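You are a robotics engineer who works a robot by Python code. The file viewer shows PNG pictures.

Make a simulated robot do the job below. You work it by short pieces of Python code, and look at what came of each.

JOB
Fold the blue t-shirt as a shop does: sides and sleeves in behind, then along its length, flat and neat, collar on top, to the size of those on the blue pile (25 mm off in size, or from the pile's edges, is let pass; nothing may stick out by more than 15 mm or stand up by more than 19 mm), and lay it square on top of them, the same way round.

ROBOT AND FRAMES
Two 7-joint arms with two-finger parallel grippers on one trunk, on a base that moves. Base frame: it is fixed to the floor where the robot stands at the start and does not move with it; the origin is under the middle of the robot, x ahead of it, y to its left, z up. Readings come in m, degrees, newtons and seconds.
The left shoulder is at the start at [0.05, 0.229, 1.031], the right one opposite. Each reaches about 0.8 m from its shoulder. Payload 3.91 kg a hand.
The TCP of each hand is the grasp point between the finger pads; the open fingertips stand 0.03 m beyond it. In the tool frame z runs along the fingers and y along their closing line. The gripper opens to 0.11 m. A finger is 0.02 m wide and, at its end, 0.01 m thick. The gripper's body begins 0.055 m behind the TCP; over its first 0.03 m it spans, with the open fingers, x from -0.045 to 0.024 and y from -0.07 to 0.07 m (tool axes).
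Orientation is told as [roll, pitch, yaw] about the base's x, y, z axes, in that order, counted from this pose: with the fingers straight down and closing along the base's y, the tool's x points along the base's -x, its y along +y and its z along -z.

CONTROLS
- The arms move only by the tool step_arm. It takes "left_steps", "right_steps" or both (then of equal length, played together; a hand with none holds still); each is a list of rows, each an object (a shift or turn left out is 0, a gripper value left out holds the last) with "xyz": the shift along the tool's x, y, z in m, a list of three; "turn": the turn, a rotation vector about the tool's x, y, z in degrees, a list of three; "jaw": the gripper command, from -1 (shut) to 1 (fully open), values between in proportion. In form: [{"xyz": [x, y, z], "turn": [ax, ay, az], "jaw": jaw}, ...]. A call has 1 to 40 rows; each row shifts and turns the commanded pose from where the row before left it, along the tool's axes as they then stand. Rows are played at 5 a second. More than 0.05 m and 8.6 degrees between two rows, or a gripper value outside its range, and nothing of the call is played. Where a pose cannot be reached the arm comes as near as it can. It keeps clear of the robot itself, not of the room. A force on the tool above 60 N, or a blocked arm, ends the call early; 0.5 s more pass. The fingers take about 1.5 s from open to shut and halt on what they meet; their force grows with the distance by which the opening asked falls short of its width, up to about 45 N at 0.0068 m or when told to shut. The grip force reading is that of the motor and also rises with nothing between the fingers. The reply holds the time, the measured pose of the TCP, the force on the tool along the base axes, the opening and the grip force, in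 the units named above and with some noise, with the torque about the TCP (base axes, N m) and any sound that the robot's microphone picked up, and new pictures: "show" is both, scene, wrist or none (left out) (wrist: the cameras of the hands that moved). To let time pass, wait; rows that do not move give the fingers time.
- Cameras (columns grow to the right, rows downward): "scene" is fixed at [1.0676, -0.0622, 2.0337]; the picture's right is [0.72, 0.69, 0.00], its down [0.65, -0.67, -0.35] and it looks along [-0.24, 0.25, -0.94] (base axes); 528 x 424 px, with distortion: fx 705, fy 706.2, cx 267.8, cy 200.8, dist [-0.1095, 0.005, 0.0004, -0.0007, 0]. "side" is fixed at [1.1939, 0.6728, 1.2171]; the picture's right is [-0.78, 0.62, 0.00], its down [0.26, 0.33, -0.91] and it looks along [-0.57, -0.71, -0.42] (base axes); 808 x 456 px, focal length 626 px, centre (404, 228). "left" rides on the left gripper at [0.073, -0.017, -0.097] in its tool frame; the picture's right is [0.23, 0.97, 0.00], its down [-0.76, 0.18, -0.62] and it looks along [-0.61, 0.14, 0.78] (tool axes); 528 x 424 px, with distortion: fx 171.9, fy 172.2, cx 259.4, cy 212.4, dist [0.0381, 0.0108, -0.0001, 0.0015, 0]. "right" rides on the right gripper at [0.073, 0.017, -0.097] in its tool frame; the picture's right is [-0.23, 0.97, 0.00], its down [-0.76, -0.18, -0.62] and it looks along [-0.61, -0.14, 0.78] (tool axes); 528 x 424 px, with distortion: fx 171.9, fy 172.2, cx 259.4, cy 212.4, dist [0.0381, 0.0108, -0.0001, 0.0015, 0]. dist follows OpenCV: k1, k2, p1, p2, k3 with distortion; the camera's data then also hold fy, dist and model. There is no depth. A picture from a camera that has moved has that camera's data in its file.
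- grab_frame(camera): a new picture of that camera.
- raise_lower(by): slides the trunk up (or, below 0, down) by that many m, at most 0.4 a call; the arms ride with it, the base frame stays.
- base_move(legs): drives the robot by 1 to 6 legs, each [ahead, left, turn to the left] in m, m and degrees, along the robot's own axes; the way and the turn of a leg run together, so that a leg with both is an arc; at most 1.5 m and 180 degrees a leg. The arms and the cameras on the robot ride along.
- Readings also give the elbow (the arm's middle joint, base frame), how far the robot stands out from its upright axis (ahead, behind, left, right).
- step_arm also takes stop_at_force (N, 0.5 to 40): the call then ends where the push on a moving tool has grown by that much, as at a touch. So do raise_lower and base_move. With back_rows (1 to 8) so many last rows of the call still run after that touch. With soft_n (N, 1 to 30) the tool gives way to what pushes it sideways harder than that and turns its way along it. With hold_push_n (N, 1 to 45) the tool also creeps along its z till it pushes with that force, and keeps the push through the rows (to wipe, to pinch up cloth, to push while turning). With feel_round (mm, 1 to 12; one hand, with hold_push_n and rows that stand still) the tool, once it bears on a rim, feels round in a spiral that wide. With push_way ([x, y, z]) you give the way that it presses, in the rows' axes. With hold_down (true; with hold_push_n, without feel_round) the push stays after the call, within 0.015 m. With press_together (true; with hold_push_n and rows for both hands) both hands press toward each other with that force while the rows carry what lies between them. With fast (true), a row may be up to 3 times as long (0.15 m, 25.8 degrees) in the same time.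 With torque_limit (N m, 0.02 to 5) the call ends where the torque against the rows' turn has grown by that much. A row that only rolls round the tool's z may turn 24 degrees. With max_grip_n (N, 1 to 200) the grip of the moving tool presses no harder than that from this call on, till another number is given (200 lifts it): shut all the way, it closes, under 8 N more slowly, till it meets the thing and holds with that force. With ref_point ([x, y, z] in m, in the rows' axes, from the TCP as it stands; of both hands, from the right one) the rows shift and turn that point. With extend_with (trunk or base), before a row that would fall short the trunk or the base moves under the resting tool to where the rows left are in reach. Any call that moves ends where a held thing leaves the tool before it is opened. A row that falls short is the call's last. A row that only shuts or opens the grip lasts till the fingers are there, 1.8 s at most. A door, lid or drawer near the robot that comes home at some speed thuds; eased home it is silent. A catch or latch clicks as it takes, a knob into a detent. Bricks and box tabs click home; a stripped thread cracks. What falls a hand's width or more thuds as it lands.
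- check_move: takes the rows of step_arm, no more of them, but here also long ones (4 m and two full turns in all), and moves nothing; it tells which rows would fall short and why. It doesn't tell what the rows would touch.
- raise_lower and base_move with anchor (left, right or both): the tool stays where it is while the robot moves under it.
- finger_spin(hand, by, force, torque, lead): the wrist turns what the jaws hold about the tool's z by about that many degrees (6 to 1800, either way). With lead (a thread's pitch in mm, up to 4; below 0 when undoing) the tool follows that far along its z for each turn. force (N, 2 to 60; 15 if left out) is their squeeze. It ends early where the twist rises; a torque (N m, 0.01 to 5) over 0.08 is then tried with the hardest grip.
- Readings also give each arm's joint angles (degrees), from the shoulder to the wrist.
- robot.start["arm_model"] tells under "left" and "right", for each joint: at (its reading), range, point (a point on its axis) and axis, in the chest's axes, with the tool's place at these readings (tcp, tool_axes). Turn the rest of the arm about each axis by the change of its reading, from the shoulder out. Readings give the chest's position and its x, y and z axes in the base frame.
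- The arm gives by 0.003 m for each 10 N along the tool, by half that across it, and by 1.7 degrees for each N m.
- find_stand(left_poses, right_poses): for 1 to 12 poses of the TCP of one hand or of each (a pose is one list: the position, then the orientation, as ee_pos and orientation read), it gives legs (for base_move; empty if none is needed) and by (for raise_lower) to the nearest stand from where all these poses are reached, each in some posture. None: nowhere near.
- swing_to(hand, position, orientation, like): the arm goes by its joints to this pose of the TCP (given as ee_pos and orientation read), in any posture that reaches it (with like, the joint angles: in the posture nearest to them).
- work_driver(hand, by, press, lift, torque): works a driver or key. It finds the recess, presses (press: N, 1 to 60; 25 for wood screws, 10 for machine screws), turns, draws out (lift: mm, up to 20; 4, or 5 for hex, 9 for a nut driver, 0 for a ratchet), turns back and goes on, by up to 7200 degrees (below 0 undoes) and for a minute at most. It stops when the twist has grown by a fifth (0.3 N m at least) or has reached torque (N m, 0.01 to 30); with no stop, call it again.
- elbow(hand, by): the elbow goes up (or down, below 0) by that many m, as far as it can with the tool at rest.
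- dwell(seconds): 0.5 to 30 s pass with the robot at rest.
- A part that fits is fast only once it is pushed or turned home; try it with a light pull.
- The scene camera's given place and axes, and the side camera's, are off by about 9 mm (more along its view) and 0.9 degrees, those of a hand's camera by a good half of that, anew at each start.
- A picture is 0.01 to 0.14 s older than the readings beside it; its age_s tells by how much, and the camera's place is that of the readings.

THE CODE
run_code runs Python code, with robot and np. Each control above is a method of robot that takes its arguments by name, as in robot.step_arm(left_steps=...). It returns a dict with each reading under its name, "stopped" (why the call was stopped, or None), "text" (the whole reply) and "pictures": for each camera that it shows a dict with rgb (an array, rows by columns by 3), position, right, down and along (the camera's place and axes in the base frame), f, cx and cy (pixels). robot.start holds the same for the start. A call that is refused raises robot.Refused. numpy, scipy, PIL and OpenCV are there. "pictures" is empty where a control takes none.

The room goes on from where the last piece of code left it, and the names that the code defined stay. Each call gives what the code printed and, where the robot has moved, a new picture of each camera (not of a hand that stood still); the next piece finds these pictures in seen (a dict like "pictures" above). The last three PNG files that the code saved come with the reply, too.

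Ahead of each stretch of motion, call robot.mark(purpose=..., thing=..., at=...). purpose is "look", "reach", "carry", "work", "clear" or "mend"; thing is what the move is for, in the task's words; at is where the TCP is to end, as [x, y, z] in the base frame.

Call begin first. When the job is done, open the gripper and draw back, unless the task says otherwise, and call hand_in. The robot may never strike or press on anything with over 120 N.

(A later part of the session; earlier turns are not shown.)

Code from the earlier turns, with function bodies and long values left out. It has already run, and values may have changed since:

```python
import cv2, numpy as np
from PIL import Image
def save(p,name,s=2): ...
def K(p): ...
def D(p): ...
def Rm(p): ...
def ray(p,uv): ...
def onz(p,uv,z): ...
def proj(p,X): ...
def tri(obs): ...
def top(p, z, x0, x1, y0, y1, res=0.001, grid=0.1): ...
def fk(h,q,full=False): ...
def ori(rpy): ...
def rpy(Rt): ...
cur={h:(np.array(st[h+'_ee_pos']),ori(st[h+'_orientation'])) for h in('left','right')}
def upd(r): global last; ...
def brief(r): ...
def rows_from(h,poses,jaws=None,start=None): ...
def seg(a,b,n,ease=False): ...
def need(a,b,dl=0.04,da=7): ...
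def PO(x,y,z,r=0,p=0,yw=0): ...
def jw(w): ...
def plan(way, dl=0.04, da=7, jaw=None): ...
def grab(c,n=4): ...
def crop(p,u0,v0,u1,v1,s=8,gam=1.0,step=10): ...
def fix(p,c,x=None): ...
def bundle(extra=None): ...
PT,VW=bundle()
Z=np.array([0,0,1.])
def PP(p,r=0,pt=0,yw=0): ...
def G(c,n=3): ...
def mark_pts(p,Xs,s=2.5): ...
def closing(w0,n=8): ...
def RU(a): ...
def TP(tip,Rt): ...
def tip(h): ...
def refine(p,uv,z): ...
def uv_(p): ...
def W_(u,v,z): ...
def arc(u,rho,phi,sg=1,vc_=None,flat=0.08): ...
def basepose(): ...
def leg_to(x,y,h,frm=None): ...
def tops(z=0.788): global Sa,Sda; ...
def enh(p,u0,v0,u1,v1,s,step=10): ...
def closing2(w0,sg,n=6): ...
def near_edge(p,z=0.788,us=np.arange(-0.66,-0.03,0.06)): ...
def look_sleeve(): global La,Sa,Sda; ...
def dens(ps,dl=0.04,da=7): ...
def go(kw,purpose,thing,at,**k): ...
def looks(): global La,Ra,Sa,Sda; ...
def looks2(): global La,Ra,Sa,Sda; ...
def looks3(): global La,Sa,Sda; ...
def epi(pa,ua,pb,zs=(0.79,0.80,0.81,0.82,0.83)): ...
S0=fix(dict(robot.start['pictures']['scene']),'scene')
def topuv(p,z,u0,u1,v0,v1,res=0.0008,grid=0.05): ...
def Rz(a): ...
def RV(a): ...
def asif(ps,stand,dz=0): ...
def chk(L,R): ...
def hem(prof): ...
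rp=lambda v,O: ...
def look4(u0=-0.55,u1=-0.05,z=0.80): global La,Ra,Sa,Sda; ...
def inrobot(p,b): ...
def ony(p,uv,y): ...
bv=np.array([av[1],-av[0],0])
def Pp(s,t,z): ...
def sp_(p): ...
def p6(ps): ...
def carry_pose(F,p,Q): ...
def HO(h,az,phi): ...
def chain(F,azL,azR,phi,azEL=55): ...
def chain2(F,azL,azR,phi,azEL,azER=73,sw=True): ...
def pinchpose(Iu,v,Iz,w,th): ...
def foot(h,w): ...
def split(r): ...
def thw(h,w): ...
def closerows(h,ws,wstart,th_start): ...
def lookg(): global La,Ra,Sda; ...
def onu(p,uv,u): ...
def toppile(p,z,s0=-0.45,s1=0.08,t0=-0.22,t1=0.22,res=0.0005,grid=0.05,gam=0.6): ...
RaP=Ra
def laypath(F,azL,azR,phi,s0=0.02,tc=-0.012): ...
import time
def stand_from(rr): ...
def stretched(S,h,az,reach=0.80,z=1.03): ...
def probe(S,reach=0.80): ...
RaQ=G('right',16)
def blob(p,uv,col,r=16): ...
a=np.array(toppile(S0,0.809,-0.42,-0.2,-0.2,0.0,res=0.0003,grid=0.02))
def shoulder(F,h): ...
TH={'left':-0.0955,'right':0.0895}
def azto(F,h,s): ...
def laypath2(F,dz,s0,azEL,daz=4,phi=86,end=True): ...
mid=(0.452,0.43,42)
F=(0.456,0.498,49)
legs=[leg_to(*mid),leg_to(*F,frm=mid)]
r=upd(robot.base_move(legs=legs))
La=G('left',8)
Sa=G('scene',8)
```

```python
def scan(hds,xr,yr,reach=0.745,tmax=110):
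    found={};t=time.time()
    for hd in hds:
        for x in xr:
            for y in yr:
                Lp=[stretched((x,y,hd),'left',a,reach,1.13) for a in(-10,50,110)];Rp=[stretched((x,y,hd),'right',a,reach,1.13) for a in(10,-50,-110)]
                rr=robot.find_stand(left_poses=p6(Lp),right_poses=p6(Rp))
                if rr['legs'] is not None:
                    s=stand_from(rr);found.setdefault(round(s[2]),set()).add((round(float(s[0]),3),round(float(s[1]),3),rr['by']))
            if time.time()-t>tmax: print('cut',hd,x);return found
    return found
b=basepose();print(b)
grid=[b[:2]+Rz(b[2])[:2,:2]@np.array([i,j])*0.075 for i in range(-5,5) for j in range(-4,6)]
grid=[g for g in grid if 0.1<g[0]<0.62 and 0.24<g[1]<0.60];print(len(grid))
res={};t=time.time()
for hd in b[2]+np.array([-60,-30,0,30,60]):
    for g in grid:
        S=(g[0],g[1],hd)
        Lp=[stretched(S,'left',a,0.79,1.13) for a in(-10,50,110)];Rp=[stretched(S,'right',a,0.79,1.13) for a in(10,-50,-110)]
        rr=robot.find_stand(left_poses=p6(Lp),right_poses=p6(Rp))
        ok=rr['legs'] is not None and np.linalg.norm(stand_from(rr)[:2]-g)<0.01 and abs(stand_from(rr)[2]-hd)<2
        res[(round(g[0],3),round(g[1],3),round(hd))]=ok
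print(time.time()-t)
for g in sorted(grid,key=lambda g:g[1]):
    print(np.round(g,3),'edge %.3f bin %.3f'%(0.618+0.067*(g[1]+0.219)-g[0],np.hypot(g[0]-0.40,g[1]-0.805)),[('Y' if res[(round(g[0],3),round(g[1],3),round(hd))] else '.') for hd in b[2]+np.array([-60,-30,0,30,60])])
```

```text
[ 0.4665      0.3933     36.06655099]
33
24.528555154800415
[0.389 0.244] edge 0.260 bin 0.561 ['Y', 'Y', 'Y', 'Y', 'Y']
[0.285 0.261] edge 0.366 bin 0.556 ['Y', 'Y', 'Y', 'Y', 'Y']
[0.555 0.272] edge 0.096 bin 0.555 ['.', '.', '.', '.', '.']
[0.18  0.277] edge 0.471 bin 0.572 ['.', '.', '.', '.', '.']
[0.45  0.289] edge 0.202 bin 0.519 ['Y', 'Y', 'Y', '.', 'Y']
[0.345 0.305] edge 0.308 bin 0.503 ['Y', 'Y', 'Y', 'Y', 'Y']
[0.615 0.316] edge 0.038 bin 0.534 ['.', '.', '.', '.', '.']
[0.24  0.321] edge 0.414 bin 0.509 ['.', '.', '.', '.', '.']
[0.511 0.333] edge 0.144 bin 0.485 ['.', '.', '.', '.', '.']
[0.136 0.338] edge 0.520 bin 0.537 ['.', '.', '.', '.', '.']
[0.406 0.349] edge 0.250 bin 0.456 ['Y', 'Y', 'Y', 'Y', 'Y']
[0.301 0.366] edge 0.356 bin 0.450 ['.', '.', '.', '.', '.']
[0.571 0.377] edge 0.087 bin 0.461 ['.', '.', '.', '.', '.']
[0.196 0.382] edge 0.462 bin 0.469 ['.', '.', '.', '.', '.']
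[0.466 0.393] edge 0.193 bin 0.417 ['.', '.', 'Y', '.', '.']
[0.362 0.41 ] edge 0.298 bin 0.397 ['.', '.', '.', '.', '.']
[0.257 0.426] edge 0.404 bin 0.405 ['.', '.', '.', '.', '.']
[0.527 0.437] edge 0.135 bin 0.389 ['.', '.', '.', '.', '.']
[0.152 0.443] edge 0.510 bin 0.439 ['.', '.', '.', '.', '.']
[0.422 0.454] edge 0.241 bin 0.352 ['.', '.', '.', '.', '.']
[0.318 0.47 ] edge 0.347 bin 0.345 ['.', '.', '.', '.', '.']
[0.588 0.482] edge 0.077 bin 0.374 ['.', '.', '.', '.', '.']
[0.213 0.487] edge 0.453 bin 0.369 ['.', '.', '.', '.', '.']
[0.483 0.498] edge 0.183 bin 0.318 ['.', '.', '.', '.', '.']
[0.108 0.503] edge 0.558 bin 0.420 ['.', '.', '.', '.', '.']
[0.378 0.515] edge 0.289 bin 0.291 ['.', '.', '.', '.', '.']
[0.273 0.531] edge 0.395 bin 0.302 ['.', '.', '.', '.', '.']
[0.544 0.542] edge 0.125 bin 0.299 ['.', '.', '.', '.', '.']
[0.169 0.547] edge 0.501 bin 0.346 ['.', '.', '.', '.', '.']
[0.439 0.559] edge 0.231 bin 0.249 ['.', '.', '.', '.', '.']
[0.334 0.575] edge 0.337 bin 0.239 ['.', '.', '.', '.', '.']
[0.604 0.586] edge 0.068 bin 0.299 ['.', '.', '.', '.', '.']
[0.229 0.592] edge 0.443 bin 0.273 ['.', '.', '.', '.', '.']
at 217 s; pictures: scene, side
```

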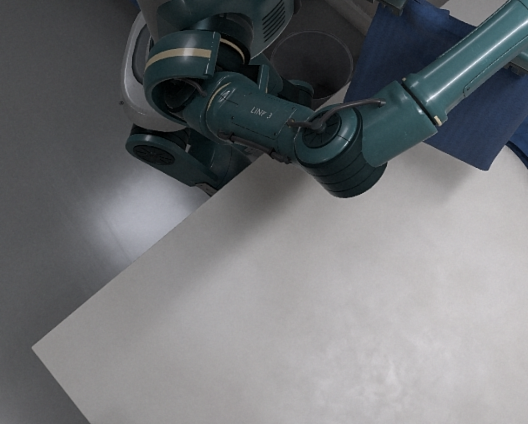

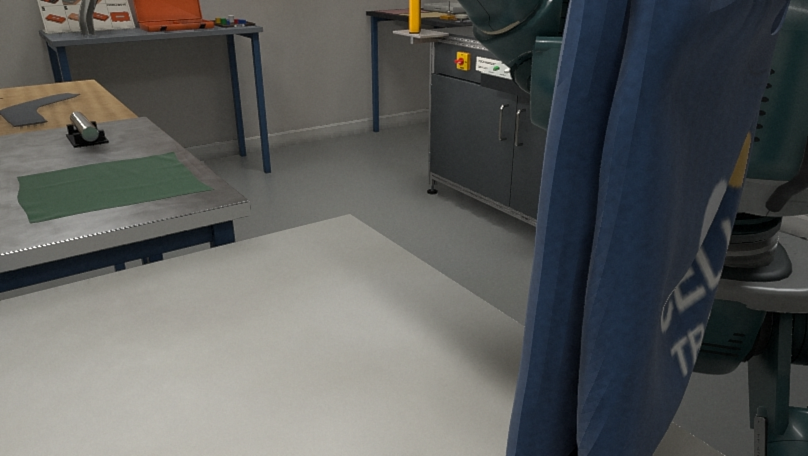

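```python
print('bench leg',onz(Sa,(190,92),0.0), 'left cam',onz(La,(178,147),0.0),onz(La,(196,232),0.0))
grid=[b[:2]+Rz(b[2])[:2,:2]@np.array([i,j])*0.075 for i in range(-9,1) for j in range(-4,4)]
grid=[g for g in grid if -0.1<g[0]<0.62 and -0.3<g[1]<0.30];print(len(grid))
def free(g,hd,z=1.13):
    S=(g[0],g[1],hd)
    Lp=[stretched(S,'left',a,0.79,z) for a in(-10,50,110)];Rp=[stretched(S,'right',a,0.79,z) for a in(10,-50,-110)]
    rr=robot.find_stand(left_poses=p6(Lp),right_poses=p6(Rp))
    return rr['legs'] is not None and np.linalg.norm(stand_from(rr)[:2]-g)<0.01 and abs(stand_from(rr)[2]-hd)<2,rr['by']
for g in sorted(grid,key=lambda g:g[1]):
    print(np.round(g,3),'edge %.3f leg %.3f'%(0.618+0.067*(g[1]+0.219)-g[0],np.hypot(g[0]-0.665,g[1]+0.185)),[('Y' if free(g,hd)[0] else '.') for hd in b[2]+np.array([-30,0,30,60])])
im=top(La,0.0,-0.5,0.9,0.2,1.3,0.0015,0.1);Image.fromarray(((im/255.)**0.5*255).astype(np.uint8)).save('a.png')
```

```text
bench leg [0.07332429 0.58940557 0.        ] left cam [0.08431108 1.1505338  0.        ] [-0.81976161  0.80299064  0.        ]
54
[ 0.097 -0.247] edge 0.519 leg 0.571 ['Y', 'Y', 'Y', 'Y']
[ 0.158 -0.202] edge 0.461 leg 0.507 ['Y', 'Y', 'Y', 'Y']
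[ 0.053 -0.186] edge 0.567 leg 0.612 ['Y', 'Y', 'Y', 'Y']
[ 0.219 -0.158] edge 0.403 leg 0.447 ['Y', 'Y', 'Y', 'Y']
[ 0.114 -0.142] edge 0.509 leg 0.553 ['Y', 'Y', 'Y', 'Y']
[ 0.009 -0.125] edge 0.615 leg 0.659 ['Y', 'Y', 'Y', 'Y']
[ 0.279 -0.114] edge 0.346 leg 0.392 ['Y', 'Y', 'Y', 'Y']
[ 0.175 -0.098] edge 0.452 leg 0.498 ['Y', 'Y', 'Y', 'Y']
[ 0.07  -0.081] edge 0.557 leg 0.604 ['Y', 'Y', 'Y', 'Y']
[ 0.34 -0.07] edge 0.288 leg 0.345 ['Y', 'Y', 'Y', 'Y']
[-0.035 -0.065] edge 0.663 leg 0.710 ['Y', 'Y', 'Y', 'Y']
[ 0.235 -0.054] edge 0.394 leg 0.449 ['Y', 'Y', 'Y', 'Y']
[ 0.13  -0.037] edge 0.500 leg 0.555 ['Y', 'Y', 'Y', 'Y']
[ 0.401 -0.026] edge 0.230 leg 0.309 ['.', '.', '.', '.']
[ 0.026 -0.021] edge 0.606 leg 0.660 ['Y', 'Y', 'Y', 'Y']
[ 0.296 -0.009] edge 0.336 leg 0.409 ['Y', 'Y', 'Y', 'Y']
[-0.079 -0.004] edge 0.712 leg 0.766 ['Y', 'Y', 'Y', 'Y']
[0.191 0.007] edge 0.442 leg 0.511 ['Y', 'Y', 'Y', 'Y']
[0.461 0.018] edge 0.173 leg 0.288 ['.', '.', '.', '.']
[0.086 0.024] edge 0.548 leg 0.615 ['Y', 'Y', 'Y', 'Y']
[0.356 0.035] edge 0.279 leg 0.379 ['Y', 'Y', 'Y', 'Y']
[-0.019  0.04 ] edge 0.654 leg 0.720 ['Y', 'Y', 'Y', 'Y']
[0.252 0.051] edge 0.384 leg 0.476 ['Y', 'Y', 'Y', 'Y']
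[0.522 0.062] edge 0.115 leg 0.286 ['.', '.', '.', '.']
[0.147 0.068] edge 0.490 leg 0.576 ['Y', 'Y', 'Y', 'Y']
[0.417 0.079] edge 0.221 leg 0.362 ['Y', 'Y', 'Y', 'Y']
[0.042 0.084] edge 0.596 leg 0.679 ['Y', 'Y', 'Y', 'Y']
[0.312 0.095] edge 0.327 leg 0.451 ['Y', 'Y', 'Y', 'Y']
[-0.063  0.101] edge 0.702 leg 0.782 ['Y', 'Y', 'Y', 'Y']
[0.582 0.107] edge 0.057 leg 0.303 ['.', '.', '.', '.']
[0.208 0.112] edge 0.433 leg 0.545 ['Y', 'Y', 'Y', 'Y']
[0.478 0.123] edge 0.163 leg 0.361 ['Y', '.', '.', '.']
[0.103 0.128] edge 0.539 leg 0.644 ['Y', 'Y', 'Y', 'Y']
[0.373 0.14 ] edge 0.269 leg 0.437 ['Y', 'Y', 'Y', 'Y']
[-0.002  0.145] edge 0.644 leg 0.744 ['Y', 'Y', 'Y', 'Y']
[0.268 0.156] edge 0.375 leg 0.523 ['Y', 'Y', 'Y', 'Y']
[0.538 0.167] edge 0.106 leg 0.374 ['.', '.', '.', '.']
[0.163 0.173] edge 0.481 leg 0.616 ['Y', 'Y', 'Y', 'Y']
[0.434 0.184] edge 0.211 leg 0.435 ['Y', 'Y', 'Y', 'Y']
[0.059 0.189] edge 0.587 leg 0.712 ['Y', 'Y', 'Y', 'Y']
[0.329 0.2  ] edge 0.317 leg 0.511 ['Y', 'Y', 'Y', 'Y']
[-0.046  0.205] edge 0.693 leg 0.811 ['Y', 'Y', 'Y', 'Y']
[0.599 0.211] edge 0.048 leg 0.402 ['.', '.', '.', '.']
[0.224 0.217] edge 0.423 leg 0.597 ['Y', 'Y', 'Y', 'Y']
[0.494 0.228] edge 0.154 leg 0.447 ['Y', '.', '.', '.']
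[0.119 0.233] edge 0.529 leg 0.688 ['Y', 'Y', 'Y', 'Y']
[0.389 0.244] edge 0.260 leg 0.510 ['Y', 'Y', 'Y', 'Y']
[0.014 0.25 ] edge 0.635 leg 0.782 ['Y', 'Y', 'Y', 'Y']
[0.285 0.261] edge 0.366 leg 0.586 ['Y', 'Y', 'Y', 'Y']
[-0.09   0.266] edge 0.741 leg 0.880 ['Y', 'Y', 'Y', 'Y']
[0.555 0.272] edge 0.096 leg 0.470 ['.', '.', '.', '.']
[0.18  0.277] edge 0.471 leg 0.670 ['.', '.', '.', '.']
[0.45  0.289] edge 0.202 leg 0.520 ['Y', 'Y', '.', 'Y']
[0.075 0.294] edge 0.577 leg 0.760 ['.', '.', '.', '.']
at 217 s; pictures: scene, side, a.png
```

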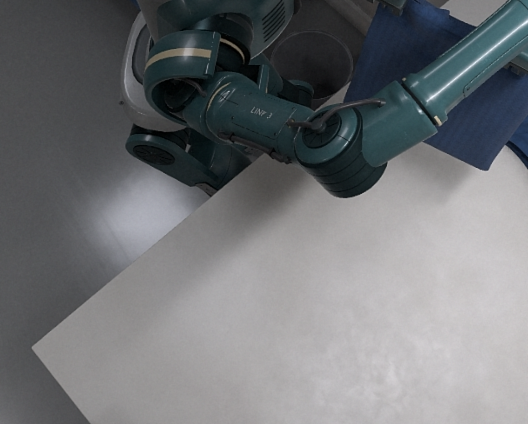

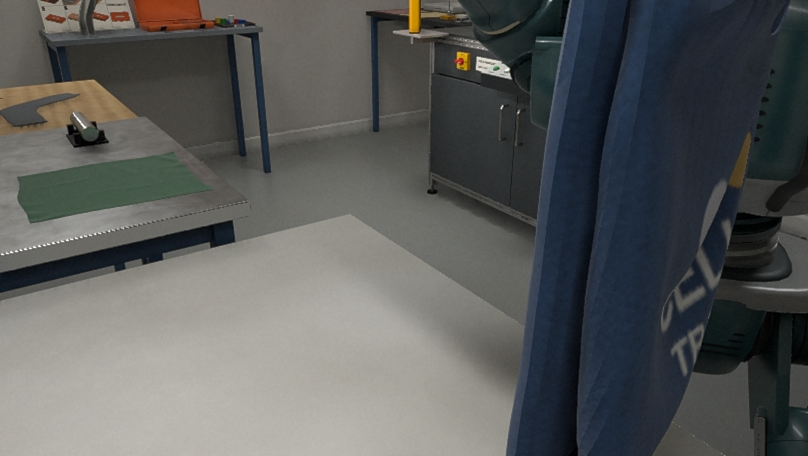

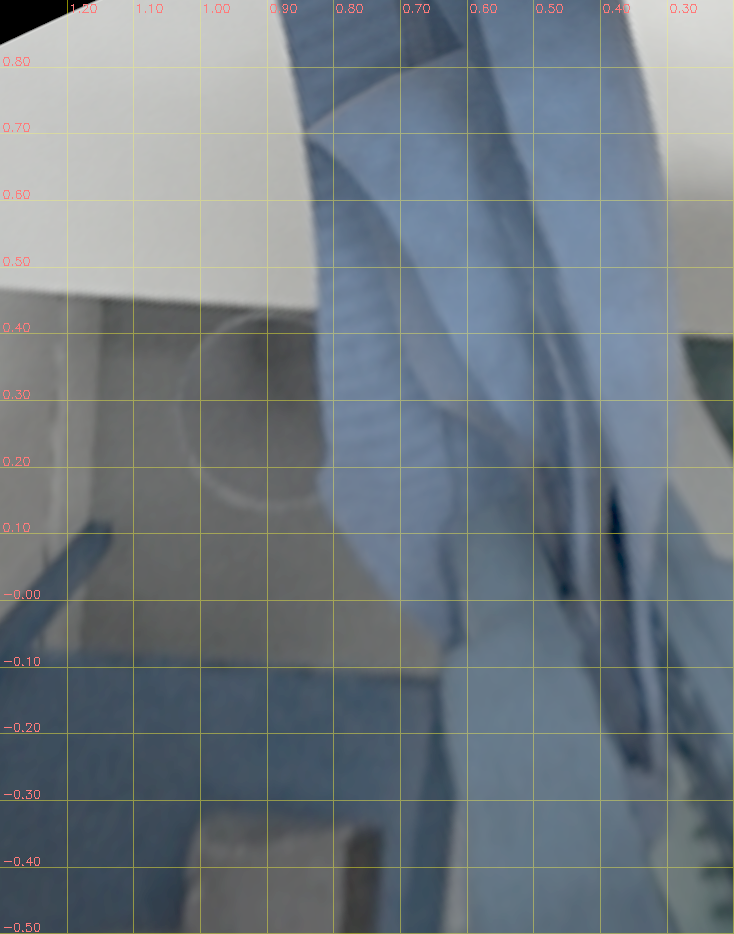

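```python
def smax(F,h,reach,dz=0.0):
    sh=shoulder(F,h);lo,hi=-0.4,0.2
    for _ in range(30):
        m=(lo+hi)/2;d=Pp(m,TH[h],0)-sh
        if np.hypot(np.hypot(d[0],d[1]),dz)<reach: lo=m
        else: hi=m
    return lo
for hd in (44,48,50,52,54,58):
    hh=0.112*np.cos(np.radians(hd+3.8))+0.168*np.sin(np.radians(hd+3.8))
    x=0.659-hh;y=0.805-np.sqrt(0.42**2-(x-0.40)**2);Fq=(x,y,hd)
    print(np.round(Fq,3),[round(smax(Fq,h,rc),3) for rc in(0.825,0.805) for h in('left','right')])
def simswing(rows,L=0.275,clear=0.03,Lg=0.02,mu=0.6,damp=0.5,tau=0.07,s_end=-0.10,T=2.0,N=12,top_heavy=0.3,ret=False):
    # vectorised over parameter arrays; 2D chain, position based, small steps
    P=np.broadcast_arrays(*[np.atleast_1d(np.array(v,float)) for v in(L,clear,Lg,mu,damp,tau)]);L,clear,Lg,mu,damp,tau=P;B=len(L)
    l=(L/N)[:,None];dt=0.0005;g=9.81
    way=np.vstack([[0,0],np.cumsum(rows,0)]);x0=s_end-way[:,0].max();ts=np.arange(len(way))*0.2
    hand=np.stack([np.full(B,x0),L+clear],1);f1=hand.copy();base=hand.copy()
    X=np.zeros((B,N+1,2));X[:,:,0]=x0;X[:,:,1]=hand[:,1:2]-l*np.arange(N+1)
    m=1+top_heavy*(np.linspace(1,-1,N+1));m[-1]*=0.8;w=1/m;w[0]=0
    Vv=np.zeros_like(X);hist=[]
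    for k in range(int(T/dt)):
        t=k*dt;cmd=base+np.array([np.interp(t,ts,way[:,0]),np.interp(t,ts,way[:,1])])
        f1+=(cmd-f1)*(dt/tau)[:,None];hand+=(f1-hand)*(dt/tau)[:,None]
        d2=X[:,2:]-2*X[:,1:-1]+X[:,:-2];Fb=np.zeros_like(X);kb=(g*Lg**3)[:,None,None]/l[...,None]**4
        v2=Vv[:,2:]-2*Vv[:,1:-1]+Vv[:,:-2];d2=d2+0.02*v2
        Fb[:,2:]-=d2;Fb[:,1:-1]+=2*d2;Fb[:,:-2]-=d2
        Vv+=dt*(Fb*kb-Vv*damp[:,None,None]);Vv[:,:,1]-=g*dt
        Y=X+Vv*dt;Y[:,0]=hand
        for it in range(2):
            for o in(0,1):
                a=Y[:,o:-1:2];b_=Y[:,o+1::2];n_=min(a.shape[1],b_.shape[1]);a=a[:,:n_];b_=b_[:,:n_]
                wa=w[o:-1:2][:n_];wb=w[o+1::2][:n_];d=b_-a;dist=np.linalg.norm(d,axis=2);c=((dist-l)/dist/(wa+wb))[...,None]*d
                a+=c*wa[None,:,None];b_-=c*wb[None,:,None]
        floor=np.where(Y[:,:,0]>0,-np.minimum(0.03,Y[:,:,0]*1.5),0.0);pen=np.clip(floor-Y[:,:,1],0,None);Y[:,:,1]+=pen
        dx=Y[:,:,0]-X[:,:,0];Y[:,:,0]-=np.clip(dx,-mu[:,None]*pen,mu[:,None]*pen)
        Vv=(Y-X)/dt;X=Y
        if k%40==0: hist.append(X.copy())
    return (X,np.array(hist)) if ret else X
t=time.time()
X,H=simswing([[0.075,0],[0.075,0]],clear=0.1,damp=[0.2,1.0,2.0,0.5,0.5],tau=[0.07,0.07,0.07,0.03,0.11],T=1.4,ret=True);print(time.time()-t)
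for i in range(0,len(H),4): print(round(i*0.02,2),H[i,0,0,0].round(3),H[i,:,-1,0].round(3),(H[i,:,-1,1]-0.1).round(3))
```

```text
[ 0.459  0.389 44.   ] [-0.036, -0.113, -0.063, -0.135]
[ 0.458  0.389 48.   ] [-0.06, -0.097, -0.088, -0.119]
[ 0.457  0.389 50.   ] [-0.072, -0.088, -0.101, -0.11]
[ 0.457  0.389 52.   ] [-0.084, -0.08, -0.112, -0.102]
[ 0.457  0.389 54.   ] [-0.095, -0.071, -0.124, -0.093]
[ 0.458  0.389 58.   ] [-0.116, -0.053, -0.146, -0.075]
0.5042941570281982
0.0 -0.25 [-0.25 -0.25 -0.25 -0.25 -0.25] [-0. -0. -0. -0. -0.]
0.08 -0.246 [-0.25 -0.25 -0.25 -0.25 -0.25] [ 0.     0.     0.     0.001 -0.   ]
0.16 -0.231 [-0.25 -0.25 -0.25 -0.25 -0.25] [0.001 0.001 0.001 0.004 0.   ]
0.24 -0.208 [-0.25  -0.25  -0.25  -0.251 -0.25 ] [0.004 0.004 0.004 0.01  0.002]
0.32 -0.18 [-0.25  -0.25  -0.25  -0.244 -0.25 ] [0.01  0.009 0.009 0.023 0.004]
0.4 -0.151 [-0.226 -0.228 -0.231 -0.194 -0.238] [0.014 0.014 0.014 0.016 0.008]
0.48 -0.126 [-0.167 -0.176 -0.185 -0.104 -0.203] [0.004 0.006 0.008 0.001 0.006]
0.56 -0.111 [-0.091 -0.108 -0.126 -0.025 -0.149] [0.001 0.    0.001 0.011 0.001]
0.64 -0.105 [-0.026 -0.047 -0.071  0.02  -0.09 ] [0.012 0.006 0.002 0.031 0.001]
0.72 -0.102 [ 0.017 -0.004 -0.028  0.04  -0.04 ] [0.029 0.019 0.011 0.045 0.01 ]
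0.8 -0.101 [ 0.022  0.005 -0.013  0.012 -0.013] [0.032 0.024 0.016 0.028 0.018]
0.88 -0.1 [-0.013 -0.022 -0.031 -0.062 -0.018] [0.015 0.012 0.01  0.003 0.015]
0.96 -0.1 [-0.075 -0.07  -0.066 -0.135 -0.047] [0.001 0.002 0.002 0.003 0.006]
1.04 -0.1 [-0.145 -0.123 -0.105 -0.193 -0.093] [0.004 0.001 0.    0.017 0.   ]
1.12 -0.1 [-0.198 -0.166 -0.137 -0.222 -0.141] [0.02  0.009 0.003 0.031 0.003]
1.2 -0.1 [-0.216 -0.182 -0.151 -0.21  -0.172] [0.027 0.013 0.005 0.024 0.01 ]
1.28 -0.1 [-0.2   -0.173 -0.149 -0.169 -0.178] [0.02  0.01  0.005 0.01  0.012]
1.36 -0.1 [-0.158 -0.146 -0.135 -0.109 -0.163] [0.007 0.004 0.002 0.001 0.008]
at 217 s; pictures: none, as the robot has not moved
```

```python
import itertools
prm=np.array([(L_,c_,Lg_,mu_,dm,ta) for (L_,c_) in((0.297,0.02),(0.27,0.047)) for Lg_ in(0.015,0.028) for mu_ in(0.45,0.9) for dm in(0.2,1.0,2.0) for ta in(0.03,0.07,0.10)])
kwp=dict(zip(('L','clear','Lg','mu','damp','tau'),prm.T))
out=[];t=time.time()
for d in(0.075,0.09,0.105):
    for z2,z3,z4,z5 in[(0,-0.04,-0.06,-0.02),(0,-0.06,-0.06,0),(0,-0.08,-0.04,0),(0,-0.10,-0.02,0),(-0.02,-0.06,-0.04,0),(0,-0.02,-0.10,0),(0,-0.06,-0.09,0),(0,-0.09,-0.06,0),(-0.03,-0.09,-0.03,0),(0,-0.12,-0.03,0)]:
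        rows=[[d,0],[d,z2],[0,z3],[0,z4],[0,z5]]
        X=simswing(rows,T=1.7,s_end=-0.103,**kwp);tipx=X[:,-1,0];mx=X[:,:,0].max(1);mn=X[:,:,0].min(1)
        print(d,(z2,z3,z4,z5),'tip pct',np.percentile(tipx,[0,10,50,90,100]).round(3),'far/near med',np.median(tipx[:36]).round(3),np.median(tipx[36:]).round(3),'tucked',(mx-tipx>0.005).sum(),'belly',mn.min().round(3))
        if time.time()-t>100: break
```

```text
0.075 (0, -0.04, -0.06, -0.02) tip pct [-0.093 -0.065 -0.041  0.004  0.021] far/near med -0.036 -0.043 tucked 20 belly -0.143
0.075 (0, -0.06, -0.06, 0) tip pct [-0.121 -0.094 -0.046 -0.014  0.009] far/near med -0.077 -0.026 tucked 35 belly -0.153
0.075 (0, -0.08, -0.04, 0) tip pct [-0.127 -0.106 -0.07  -0.015  0.011] far/near med -0.09 -0.032 tucked 50 belly -0.144
0.075 (0, -0.1, -0.02, 0) tip pct [-0.135 -0.118 -0.078 -0.029 -0.002] far/near med -0.103 -0.055 tucked 60 belly -0.135
0.075 (-0.02, -0.06, -0.04, 0) tip pct [-0.144 -0.123 -0.079 -0.024 -0.011] far/near med -0.108 -0.05 tucked 58 belly -0.144
0.075 (0, -0.02, -0.1, 0) tip pct [-0.081 -0.052 -0.02   0.013  0.024] far/near med -0.003 -0.037 tucked 7 belly -0.148
0.075 (0, -0.06, -0.09, 0) tip pct [-0.13  -0.096 -0.043  0.012  0.036] far/near med -0.076 -0.007 tucked 45 belly -0.148
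0.075 (0, -0.09, -0.06, 0) tip pct [-0.131 -0.112 -0.068  0.012  0.025] far/near med -0.096 -0.032 tucked 59 belly -0.134
0.075 (-0.03, -0.09, -0.03, 0) tip pct [-0.169 -0.16  -0.118 -0.08  -0.067] far/near med -0.146 -0.091 tucked 72 belly -0.169
0.075 (0, -0.12, -0.03, 0) tip pct [-0.146 -0.131 -0.092 -0.036  0.018] far/near med -0.109 -0.065 tucked 64 belly -0.167
0.09 (0, -0.04, -0.06, -0.02) tip pct [-0.099 -0.075 -0.039  0.003  0.016] far/near med -0.019 -0.044 tucked 16 belly -0.149
0.09 (0, -0.06, -0.06, 0) tip pct [-0.115 -0.091 -0.045 -0.008  0.021] far/near med -0.072 -0.032 tucked 32 belly -0.142
0.09 (0, -0.08, -0.04, 0) tip pct [-0.124 -0.099 -0.063 -0.018  0.002] far/near med -0.085 -0.034 tucked 46 belly -0.141
0.09 (0, -0.1, -0.02, 0) tip pct [-0.135 -0.112 -0.072 -0.027 -0.007] far/near med -0.091 -0.05 tucked 56 belly -0.135
0.09 (-0.02, -0.06, -0.04, 0) tip pct [-0.144 -0.119 -0.072 -0.024 -0.001] far/near med -0.097 -0.045 tucked 52 belly -0.144
0.09 (0, -0.02, -0.1, 0) tip pct [-0.109 -0.058 -0.02   0.009  0.022] far/near med 0.004 -0.038 tucked 5 belly -0.152
0.09 (0, -0.06, -0.09, 0) tip pct [-0.124 -0.092 -0.022  0.018  0.049] far/near med -0.067 0.002 tucked 36 belly -0.161
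0.09 (0, -0.09, -0.06, 0) tip pct [-0.132 -0.108 -0.058  0.011  0.031] far/near med -0.088 -0.006 tucked 53 belly -0.132
0.09 (-0.03, -0.09, -0.03, 0) tip pct [-0.174 -0.155 -0.109 -0.074 -0.058] far/near med -0.138 -0.086 tucked 71 belly -0.174
0.09 (0, -0.12, -0.03, 0) tip pct [-0.148 -0.129 -0.089 -0.018  0.022] far/near med -0.109 -0.055 tucked 63 belly -0.148
0.105 (0, -0.04, -0.06, -0.02) tip pct [-0.188 -0.087 -0.034  0.003  0.019] far/near med -0.015 -0.05 tucked 15 belly -0.188
0.105 (0, -0.06, -0.06, 0) tip pct [-0.144 -0.086 -0.043 -0.01   0.011] far/near med -0.066 -0.032 tucked 30 belly -0.153
0.105 (0, -0.08, -0.04, 0) tip pct [-0.125 -0.093 -0.06  -0.024  0.004] far/near med -0.077 -0.04 tucked 45 belly -0.15
0.105 (0, -0.1, -0.02, 0) tip pct [-0.136 -0.113 -0.069 -0.031 -0.007] far/near med -0.085 -0.05 tucked 56 belly -0.149
0.105 (-0.02, -0.06, -0.04, 0) tip pct [-0.139 -0.109 -0.067 -0.022  0.013] far/near med -0.086 -0.045 tucked 47 belly -0.16
0.105 (0, -0.02, -0.1, 0) tip pct [-0.142 -0.082 -0.024  0.012  0.031] far/near med -0.0 -0.045 tucked 6 belly -0.166
0.105 (0, -0.06, -0.09, 0) tip pct [-0.116 -0.082 -0.012  0.02   0.052] far/near med -0.057 0.003 tucked 29 belly -0.133
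0.105 (0, -0.09, -0.06, 0) tip pct [-0.133 -0.102 -0.041  0.017  0.031] far/near med -0.076 -0.006 tucked 48 belly -0.133
0.105 (-0.03, -0.09, -0.03, 0) tip pct [-0.173 -0.147 -0.096 -0.061  0.003] far/near med -0.125 -0.08 tucked 70 belly -0.173
0.105 (0, -0.12, -0.03, 0) tip pct [-0.149 -0.126 -0.074  0.001  0.022] far/near med -0.106 -0.048 tucked 61 belly -0.149
at 217 s; pictures: none, as the robot has not moved
```

```python
prm=np.array([(L_,c_,Lg_,mu_,dm,ta) for (L_,c_) in((0.295,0.0),(0.272,0.023)) for Lg_ in(0.015,0.028) for mu_ in(0.5,0.9) for dm in(0.2,0.8,1.6) for ta in(0.03,0.065,0.10)])
def evalsw(rows,c0,prm=prm,s_end=-0.103):
    k=dict(zip(('L','clear','Lg','mu','damp','tau'),prm.T));k['clear']=k['clear']+c0
    X=simswing(rows,T=0.2*len(rows)+0.7,s_end=s_end,**k);return X[:,-1,0],X
res=[];t=time.time()
for fw in([0.09,0.09],[0.11,0.11],[0.05,0.10,0.10],[0.13,0.07],[0.07,0.13]):
    for c0 in(0.02,0.05):
        for z3,z4,z5 in[(0,-0.14,-0.03),(-0.02,-0.14,0),(-0.04,-0.13,0),(-0.06,-0.12,0),(-0.02,-0.14,-0.04),(-0.05,-0.14,-0.02),(-0.08,-0.12,0)]:
            rows=[[d,0] for d in fw]+[[0,z3],[0,z4],[0,z5]]
            tp,X=evalsw(rows,c0);res.append((np.percentile(tp,8),fw,c0,(z3,z4,z5),np.percentile(tp,[0,8,50,92,100]).round(3),int((X[:,:,0].max(1)-tp>0.005).sum())))
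    if time.time()-t>90: print('cut');break
for x in sorted(res,key=lambda x:-x[0])[:22]: print(x[1:])
```

```text
([0.11, 0.11], 0.02, (-0.02, -0.14, -0.04), array([-0.013,  0.011,  0.033,  0.071,  0.083]), 1)
([0.07, 0.13], 0.05, (-0.05, -0.14, -0.02), array([-0.037,  0.006,  0.036,  0.066,  0.081]), 6)
([0.07, 0.13], 0.02, (0, -0.14, -0.03), array([-0.013,  0.005,  0.029,  0.06 ,  0.075]), 0)
([0.07, 0.13], 0.05, (-0.02, -0.14, -0.04), array([-0.005,  0.004,  0.022,  0.054,  0.066]), 0)
([0.11, 0.11], 0.05, (-0.05, -0.14, -0.02), array([-0.116,  0.002,  0.029,  0.06 ,  0.07 ]), 1)
([0.05, 0.1, 0.1], 0.02, (-0.02, -0.14, -0.04), array([-0.014,  0.001,  0.025,  0.058,  0.064]), 2)
([0.13, 0.07], 0.02, (-0.05, -0.14, -0.02), array([-0.039, -0.002,  0.042,  0.073,  0.085]), 4)
([0.13, 0.07], 0.05, (-0.08, -0.12, 0), array([-0.026, -0.003,  0.022,  0.056,  0.069]), 2)
([0.05, 0.1, 0.1], 0.05, (-0.05, -0.14, -0.02), array([-0.016, -0.003,  0.022,  0.052,  0.058]), 0)
([0.13, 0.07], 0.02, (-0.02, -0.14, -0.04), array([-0.018, -0.003,  0.024,  0.064,  0.068]), 0)
([0.05, 0.1, 0.1], 0.05, (-0.08, -0.12, 0), array([-0.034, -0.004,  0.022,  0.054,  0.059]), 4)
([0.07, 0.13], 0.02, (-0.02, -0.14, 0), array([-0.072, -0.005,  0.029,  0.061,  0.08 ]), 8)
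([0.11, 0.11], 0.02, (-0.02, -0.14, 0), array([-0.078, -0.005,  0.022,  0.053,  0.066]), 2)
([0.05, 0.1, 0.1], 0.02, (-0.02, -0.14, 0), array([-0.018, -0.005,  0.02 ,  0.052,  0.06 ]), 2)
([0.09, 0.09], 0.02, (-0.02, -0.14, -0.04), array([-0.029, -0.006,  0.031,  0.063,  0.068]), 4)
([0.07, 0.13], 0.02, (-0.02, -0.14, -0.04), array([-0.073, -0.007,  0.043,  0.075,  0.088]), 8)
([0.09, 0.09], 0.05, (-0.05, -0.14, -0.02), array([-0.026, -0.008,  0.022,  0.055,  0.059]), 2)
([0.13, 0.07], 0.02, (-0.04, -0.13, 0), array([-0.033, -0.008,  0.022,  0.059,  0.07 ]), 2)
([0.05, 0.1, 0.1], 0.02, (0, -0.14, -0.03), array([-0.05 , -0.008,  0.016,  0.045,  0.049]), 1)
([0.07, 0.13], 0.05, (-0.04, -0.13, 0), array([-0.041, -0.01 ,  0.014,  0.043,  0.058]), 0)
([0.11, 0.11], 0.02, (0, -0.14, -0.03), array([-0.084, -0.01 ,  0.018,  0.046,  0.062]), 2)
([0.11, 0.11], 0.05, (-0.06, -0.12, 0), array([-0.028, -0.011,  0.014,  0.048,  0.056]), 0)
at 217 s; pictures: none, as the robot has not moved
```

```python
F=(0.454,0.386,51)
def swingposes(F,sE,zs,fw=(0.09,0.12),dn=(0.03,0.14,0.03),phi=86,daz=8):
    out={}
    for h in('left','right'):
        t=TH[h];az=azto(F,h,sE)[0]+daz;Q=HO(h,az,phi)
        s=sE-sum(fw);z=zs;ps=[TP(Pp(s,t,z),Q)]
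        for d in fw: s+=d;ps.append(TP(Pp(s,t,z),Q))
        for d in dn: z-=d;ps.append(TP(Pp(s,t,z),Q))
        out[h]=ps
    return out
print(azto(F,'left',-0.105),azto(F,'right',-0.105))
for dz in(-0.09,):
  for sE,daz,azEL in[(-0.105,8,50),(-0.10,8,58),(-0.105,14,65)]:
    o=swingposes(F,sE,1.14,daz=daz);full={}
    for h,azE in(('left',azEL),('right',73)):
        t=TH[h];az=azto(F,h,sE)[0]+daz
        pre=[TP(Pp(-0.36,t-0.09,1.16),HO(h,(az+116)/2-8,45))]
        post=[TP(Pp(-0.19,t,0.89),HO(h,(az+azE)/2,62)),TP(Pp(-0.277,t,0.835),HO(h,azE,42))]
        full[h]=asif(pre+o[h]+post,F,dz)
    t=chk(full['left'],full['right']);print(dz,sE,daz,azEL,'|',' / '.join(x[:150] for x in t.split('\n')))
```

```text
(np.float64(26.88519092254331), np.float64(0.8101496929191352)) (np.float64(47.85696666191704), np.float64(0.8102275120776439))
-0.09 -0.105 8 50 | left hand would fall short: row 1, 2 (row 1: the arm would meet the robot's body; short by 0.094 m and 30.0 degrees; another posture of the arm reache
-0.09 -0.1 8 58 | left hand would fall short: row 1, 2, 9 (row 1: the arm would meet the robot's body; short by 0.095 m and 30.0 degrees; no clear posture reaches the l
-0.09 -0.105 14 65 | left hand would fall short: row 1, 2, 3, 4, 5, 9 (row 1: the arm would meet the robot's body; short by 0.109 m and 33.0 degrees; no clear posture reac
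at 217 s; pictures: scene, side
```

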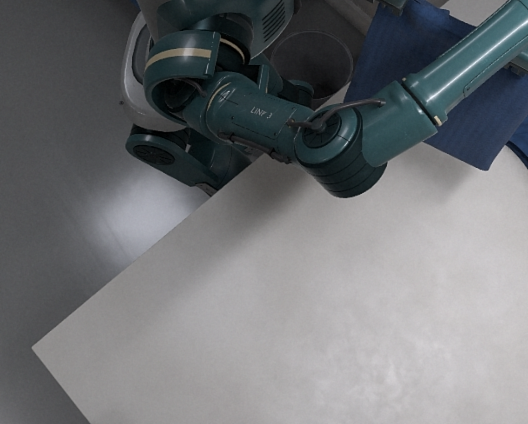

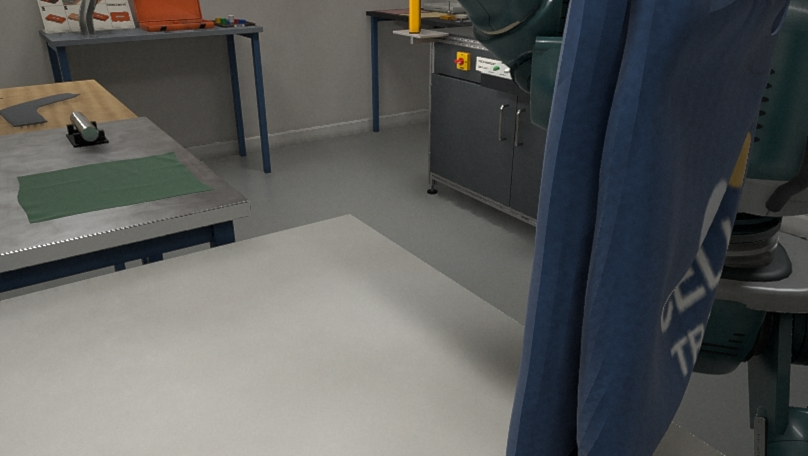

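```python
def swingposes(F,sE,zs,azs,fw=(0.09,0.12),dn=(0.03,0.14,0.03),phis=(86,86)):
    out={}
    for h in('left','right'):
        t=TH[h];a0,a1=azs[h];s=sE-sum(fw);z=zs;ps=[TP(Pp(s,t,z),HO(h,a0,phis[0]))];k=0
        for d in fw:
            s+=d;k+=d/sum(fw);ps.append(TP(Pp(s,t,z),HO(h,a0+(a1-a0)*k,phis[0]+(phis[1]-phis[0])*k)))
        for d in dn: z-=d;ps.append(TP(Pp(s,t,z),HO(h,a1,phis[1])))
        out[h]=ps
    return out
for F in[(0.454,0.386,51),(0.455,0.386,49)]:
 for dz in(-0.09,-0.05):
  for aL,ph in[((20,30),(86,86)),((28,32),(86,86)),((35,35),(86,86)),((28,32),(72,86))]:
    o=swingposes(F,-0.105,1.14,{'left':aL,'right':(52,53)},phis=ph);full={}
    for h in('left','right'):
        p0=carry_pose(F,*cur[h]);t0=p0[0]+0.03*p0[1][:,2]+Z*dz;p1=o[h][0];t1=p1[0]+0.03*p1[1][:,2]
        a1=aL[0] if h=='left' else 52
        pre=[TP(t0*0.55+t1*0.45,HO(h,117*0.4+a1*0.6,30))]
        full[h]=asif(pre+o[h],F,dz)
    t=chk(full['left'],full['right']);print(F[2],dz,aL,ph,'|',' / '.join(x[:130] for x in t.split('\n')))
```

```text
51 -0.09 (20, 30) (86, 86) | left hand would fall short: row 6, 7 (row 6: joint 3, 5 at its end (1 is at the shoulder); short by 0.013 m and 1.0 degrees; anoth
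51 -0.09 (28, 32) (86, 86) | every row is in reach
51 -0.09 (35, 35) (86, 86) | left hand would fall short: row 1 (row 1: the arm would meet the robot's body; short by 0.032 m and 15.0 degrees; another posture 
51 -0.09 (28, 32) (72, 86) | every row is in reach
51 -0.05 (20, 30) (86, 86) | left hand would fall short: row 6, 7 (row 6: joint 3, 5 at its end (1 is at the shoulder); short by 0.074 m and 1.0 degrees; anoth
51 -0.05 (28, 32) (86, 86) | left hand would fall short: row 6, 7 (row 6: joint 3, 5 at its end (1 is at the shoulder); short by 0.012 m and 2.0 degrees; anoth
51 -0.05 (35, 35) (86, 86) | left hand would fall short: row 7 (row 7: joint 3, 5 at its end (1 is at the shoulder); short by 0.019 m and 0.0 degrees; another 
51 -0.05 (28, 32) (72, 86) | left hand would fall short: row 6, 7 (row 6: joint 3, 5 at its end (1 is at the shoulder); short by 0.012 m and 2.0 degrees; anoth
49 -0.09 (20, 30) (86, 86) | left hand would fall short: row 6, 7 (row 6: joint 5 at its end (1 is at the shoulder); short by 0.054 m and 0.0 degrees; another 
49 -0.09 (28, 32) (86, 86) | left hand would fall short: row 7 (row 7: joint 3, 5 at its end (1 is at the shoulder); short by 0.03 m and 1.0 degrees; another p
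49 -0.09 (35, 35) (86, 86) | every row is in reach
49 -0.09 (28, 32) (72, 86) | left hand would fall short: row 7 (row 7: joint 3, 5 at its end (1 is at the shoulder); short by 0.03 m and 1.0 degrees; another p
49 -0.05 (20, 30) (86, 86) | left hand would fall short: row 6, 7 (row 6: joint 3, 5 at its end (1 is at the shoulder); short by 0.048 m and 2.0 degrees; anoth
49 -0.05 (28, 32) (86, 86) | left hand would fall short: row 6, 7 (row 6: joint 3, 5 at its end (1 is at the shoulder); short by 0.047 m and 1.0 degrees; anoth
49 -0.05 (35, 35) (86, 86) | left hand would fall short: row 7 (row 7: joint 3, 5 at its end (1 is at the shoulder); short by 0.021 m and 1.0 degrees; another 
49 -0.05 (28, 32) (72, 86) | left hand would fall short: row 6, 7 (row 6: joint 3, 5 at its end (1 is at the shoulder); short by 0.047 m and 1.0 degrees; anoth
at 217 s; pictures: scene, side
```

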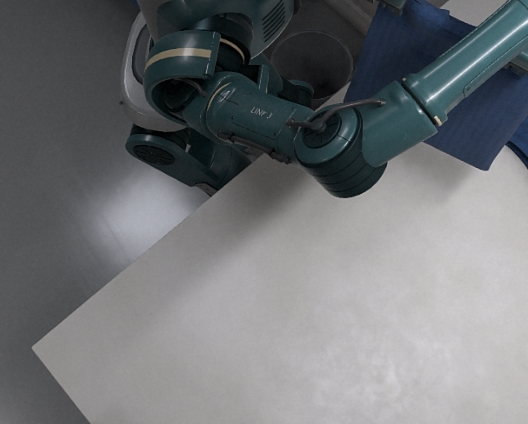

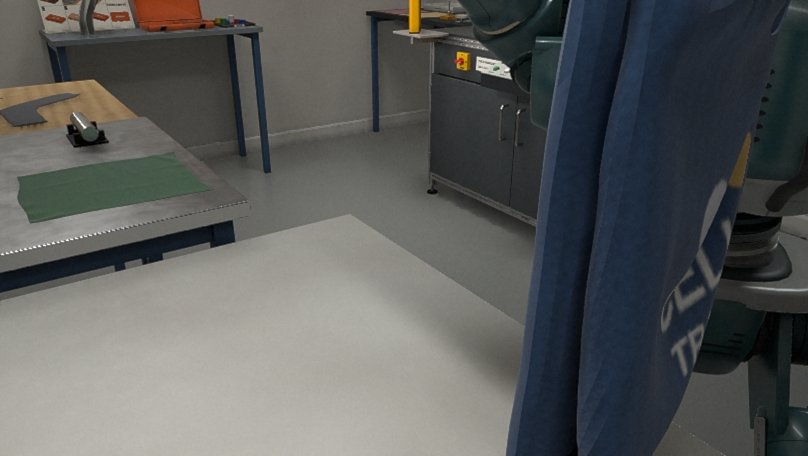

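```python
def swing2(sE,zs,azs,seq,phi0):
    out={}
    for h in('left','right'):
        t=TH[h];s=sE-max(0,np.cumsum([q[0] for q in seq]).max());z=zs;ph=phi0;ps=[TP(Pp(s,t,z),HO(h,azs[h],ph))]
        for ds,dz_,dp in seq:
            s+=ds;z+=dz_;ph+=dp;ps.append(TP(Pp(s,t,z),HO(h,azs[h],ph)))
        out[h]=ps
    return out
seq=[(-0.06,0,0),(-0.06,0,0),(0.06,0,0),(0.06,0,0),(0,-0.03,-2),(0,-0.14,-12),(0,-0.03,-3)]
F=(0.454,0.386,51);dz=-0.09
def entry(F,h,p1,a1,dz,start=None):
    p0=start or carry_pose(F,*cur[h]);t0=p0[0]+0.03*p0[1][:,2]+Z*dz;t1=p1[0]+0.03*p1[1][:,2]
    return [TP(t0*0.72+t1*0.28+Z*0.01,HO(h,117*0.55+a1*0.45,24)),TP(t0*0.4+t1*0.6+Z*0.01,HO(h,117*0.2+a1*0.8,52))]
for sE,azs,ph in[(-0.11,{'left':33,'right':53},84),(-0.115,{'left':36,'right':56},84),(-0.12,{'left':40,'right':58},82),(-0.105,{'left':32,'right':52},86)]:
    o=swing2(sE,1.14,azs,seq,ph);full={}
    for h,azE in(('left',50),('right',73)):
        t=TH[h];post=[TP(Pp(-0.20,t,0.885),HO(h,(azs[h]+azE)/2,55)),TP(Pp(-0.277,t,0.835),HO(h,azE,42))]
        full[h]=asif(entry(F,h,o[h][0],azs[h],dz)+o[h]+post,F,dz)
    t=chk(full['left'],full['right']);print(sE,azs,ph,'|',' / '.join(x[:150] for x in t.split('\n')))
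```

```text
-0.11 {'left': 33, 'right': 53} 84 | every row is in reach
-0.115 {'left': 36, 'right': 56} 84 | every row is in reach
-0.12 {'left': 40, 'right': 58} 82 | left hand would fall short: row 1, 2, 3, 4, 5, 6, 7 (row 1: the arm would meet the robot's body; short by 0.02 m and 6.0 degrees; another posture of t
-0.105 {'left': 32, 'right': 52} 86 | every row is in reach
at 217 s; pictures: scene, side
```

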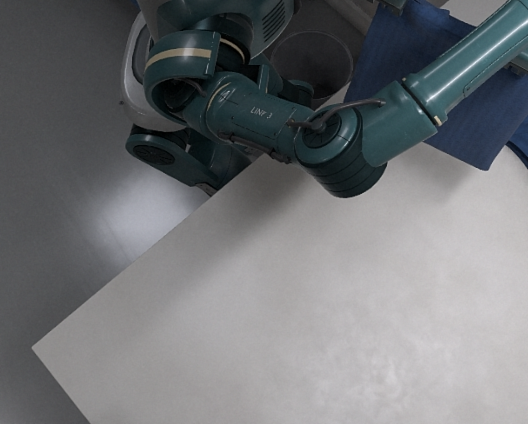

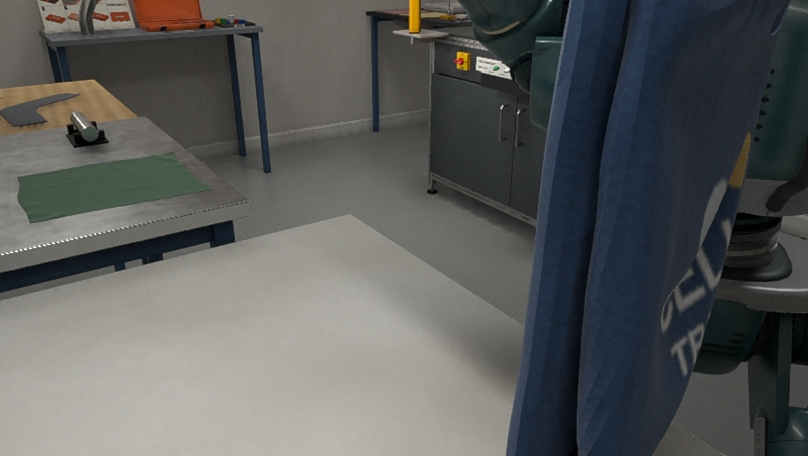

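```python
robot.mark(purpose='carry',thing='folded blue t-shirt',at=[float(v) for v in Pp(-0.277,-0.094,0.85)])
mid=(0.456,0.386,40)
legs=[leg_to(*mid),leg_to(*F,frm=mid)];print(legs)
r=upd(robot.base_move(legs=legs));brief(r)
if not r['stopped']:
    r=upd(robot.raise_lower(by=-0.09));brief(r)
print(basepose(),sp_(tip('left')),sp_(tip('right')))
RaR=G('right',12);La=G('left',6)
toppile(RaR,0.812,res=0.0006).save('a.png')
```

```text
[[-0.012770533733461943, 0.0007195236473922808, 3.933449011471147], [-0.0014039737294462284, 0.0014286940466231282, 11.0]]
stopped None t 218.3 base [0.4545, 0.3874, 50.8] chest [0.4536, 0.3857, 1.1294]
  left [0.7339, 0.556, 1.2569] [-10.0, -0.1, -153.3] F [0.3, 0.2, -0.5] w 0.0077 gf 41.0 q [149.9, -13.1, -101.4, 61.9, -33.9, 105.6, 47.8]
  right [0.898, 0.6387, 1.2575] [-10.1, 0.3, -153.5] F [-0.6, 0.2, -0.8] w 0.005 gf 44.4 q [133.9, 33.0, -101.4, 71.4, -54.5, 104.3, 67.0]
stopped None t 220.0 base [0.4545, 0.3875, 50.8] chest [0.4536, 0.3859, 1.0393]
  left [0.7337, 0.556, 1.1678] [-9.9, -0.1, -153.3] F [0.2, 0.3, -0.7] w 0.0077 gf 41.0 q [150.0, -13.2, -101.5, 61.7, -33.7, 105.7, 47.7]
  right [0.898, 0.6392, 1.1676] [-10.1, 0.3, -153.5] F [-0.2, -0.1, -0.7] w 0.005 gf 45.3 q [134.0, 33.0, -101.5, 71.3, -54.5, 104.3, 67.0]
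[ 0.4536      0.3859     50.91781462] [-0.5504 -0.2723  1.1382] [-0.4228 -0.1392  1.1381]
at 221 s; pictures: scene, right, left, side, a.png
```

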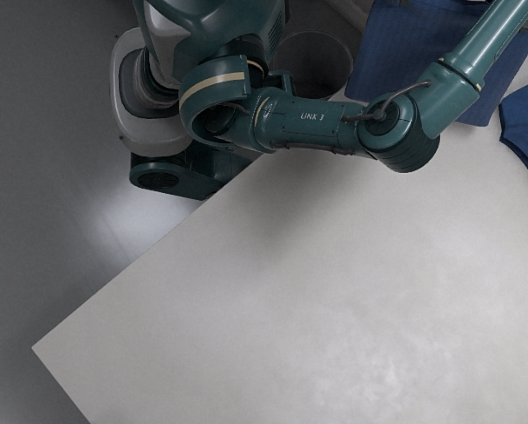

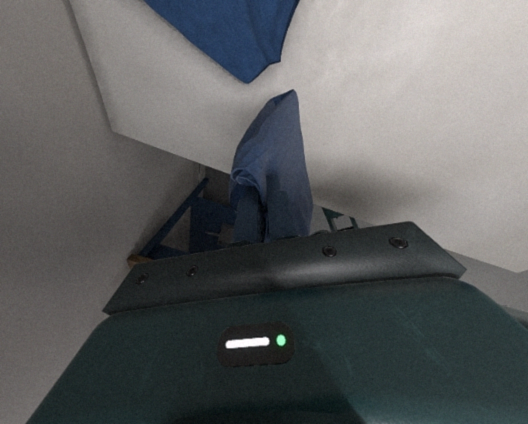

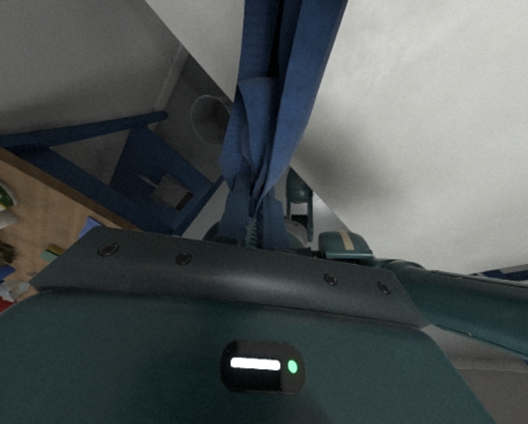

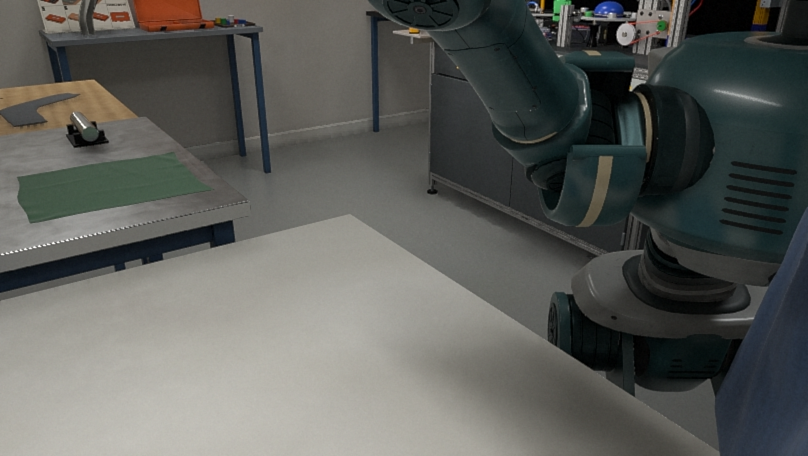

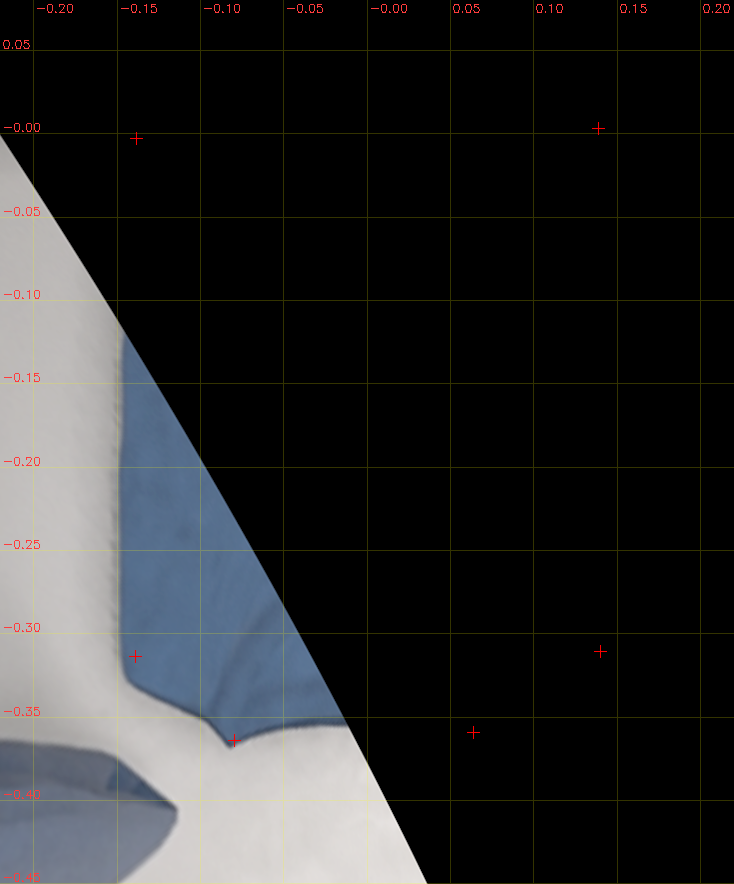

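```python
from scipy.interpolate import PchipInterpolator as PI
F=tuple(basepose());sE=-0.113;zs=1.15;azs={'left':35,'right':55};ph0=84
tl,tr=tip('left'),tip('right');m0=(tl+tr)/2;half=np.linalg.norm(tr-tl)/2;a0=np.degrees(np.arctan2((tr-tl)[1],(tr-tl)[0]));a1=np.degrees(np.arctan2(bv[1],bv[0]))
m1=Pp(sE,-0.003,zs);print(half,a0,a1)
n=20;fs=np.array([0,0.28,0.6,1.0]);fa=PI(fs,[0,0.45,0.8,1.0]);fp=PI(fs,[10,24,52,ph0]);fl=PI(fs,[0,0.38,0.75,1.0])
steps=np.array([0.5,0.8]+[1]*(n-2));ff=np.cumsum(steps)/steps.sum()
P={'left':[],'right':[]}
for f in ff:
    m=m0+(m1-m0)*f+Z*0.015*np.sin(np.pi*min(1,f*1.0))**0.7;al=a0+(a1-a0)*fl(f);d=Rz(al)@np.array([half,0,0])
    for h,sg in(('left',-1),('right',1)):
        P[h].append(TP(m+sg*d,HO(h,116.7+(azs[h]-116.7)*fa(f),float(fp(f)))))
kw={h+'_steps':rows_from(h,P[h]) for h in P}
print(max(np.linalg.norm(x['turn']) for x in kw['left_steps']),max(np.linalg.norm(x['xyz']) for x in kw['left_steps']+kw['right_steps']))
o=swing2(sE,zs,azs,seq,ph0)
print(chk(P['left']+o['left'][1:],P['right']+o['right'][1:]))
```

```text
0.0921949697701677 26.8889081354791 -16.913217710273745
7.599899181215218 0.023743866550686384
every row is in reach
at 221 s; pictures: scene, side
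```

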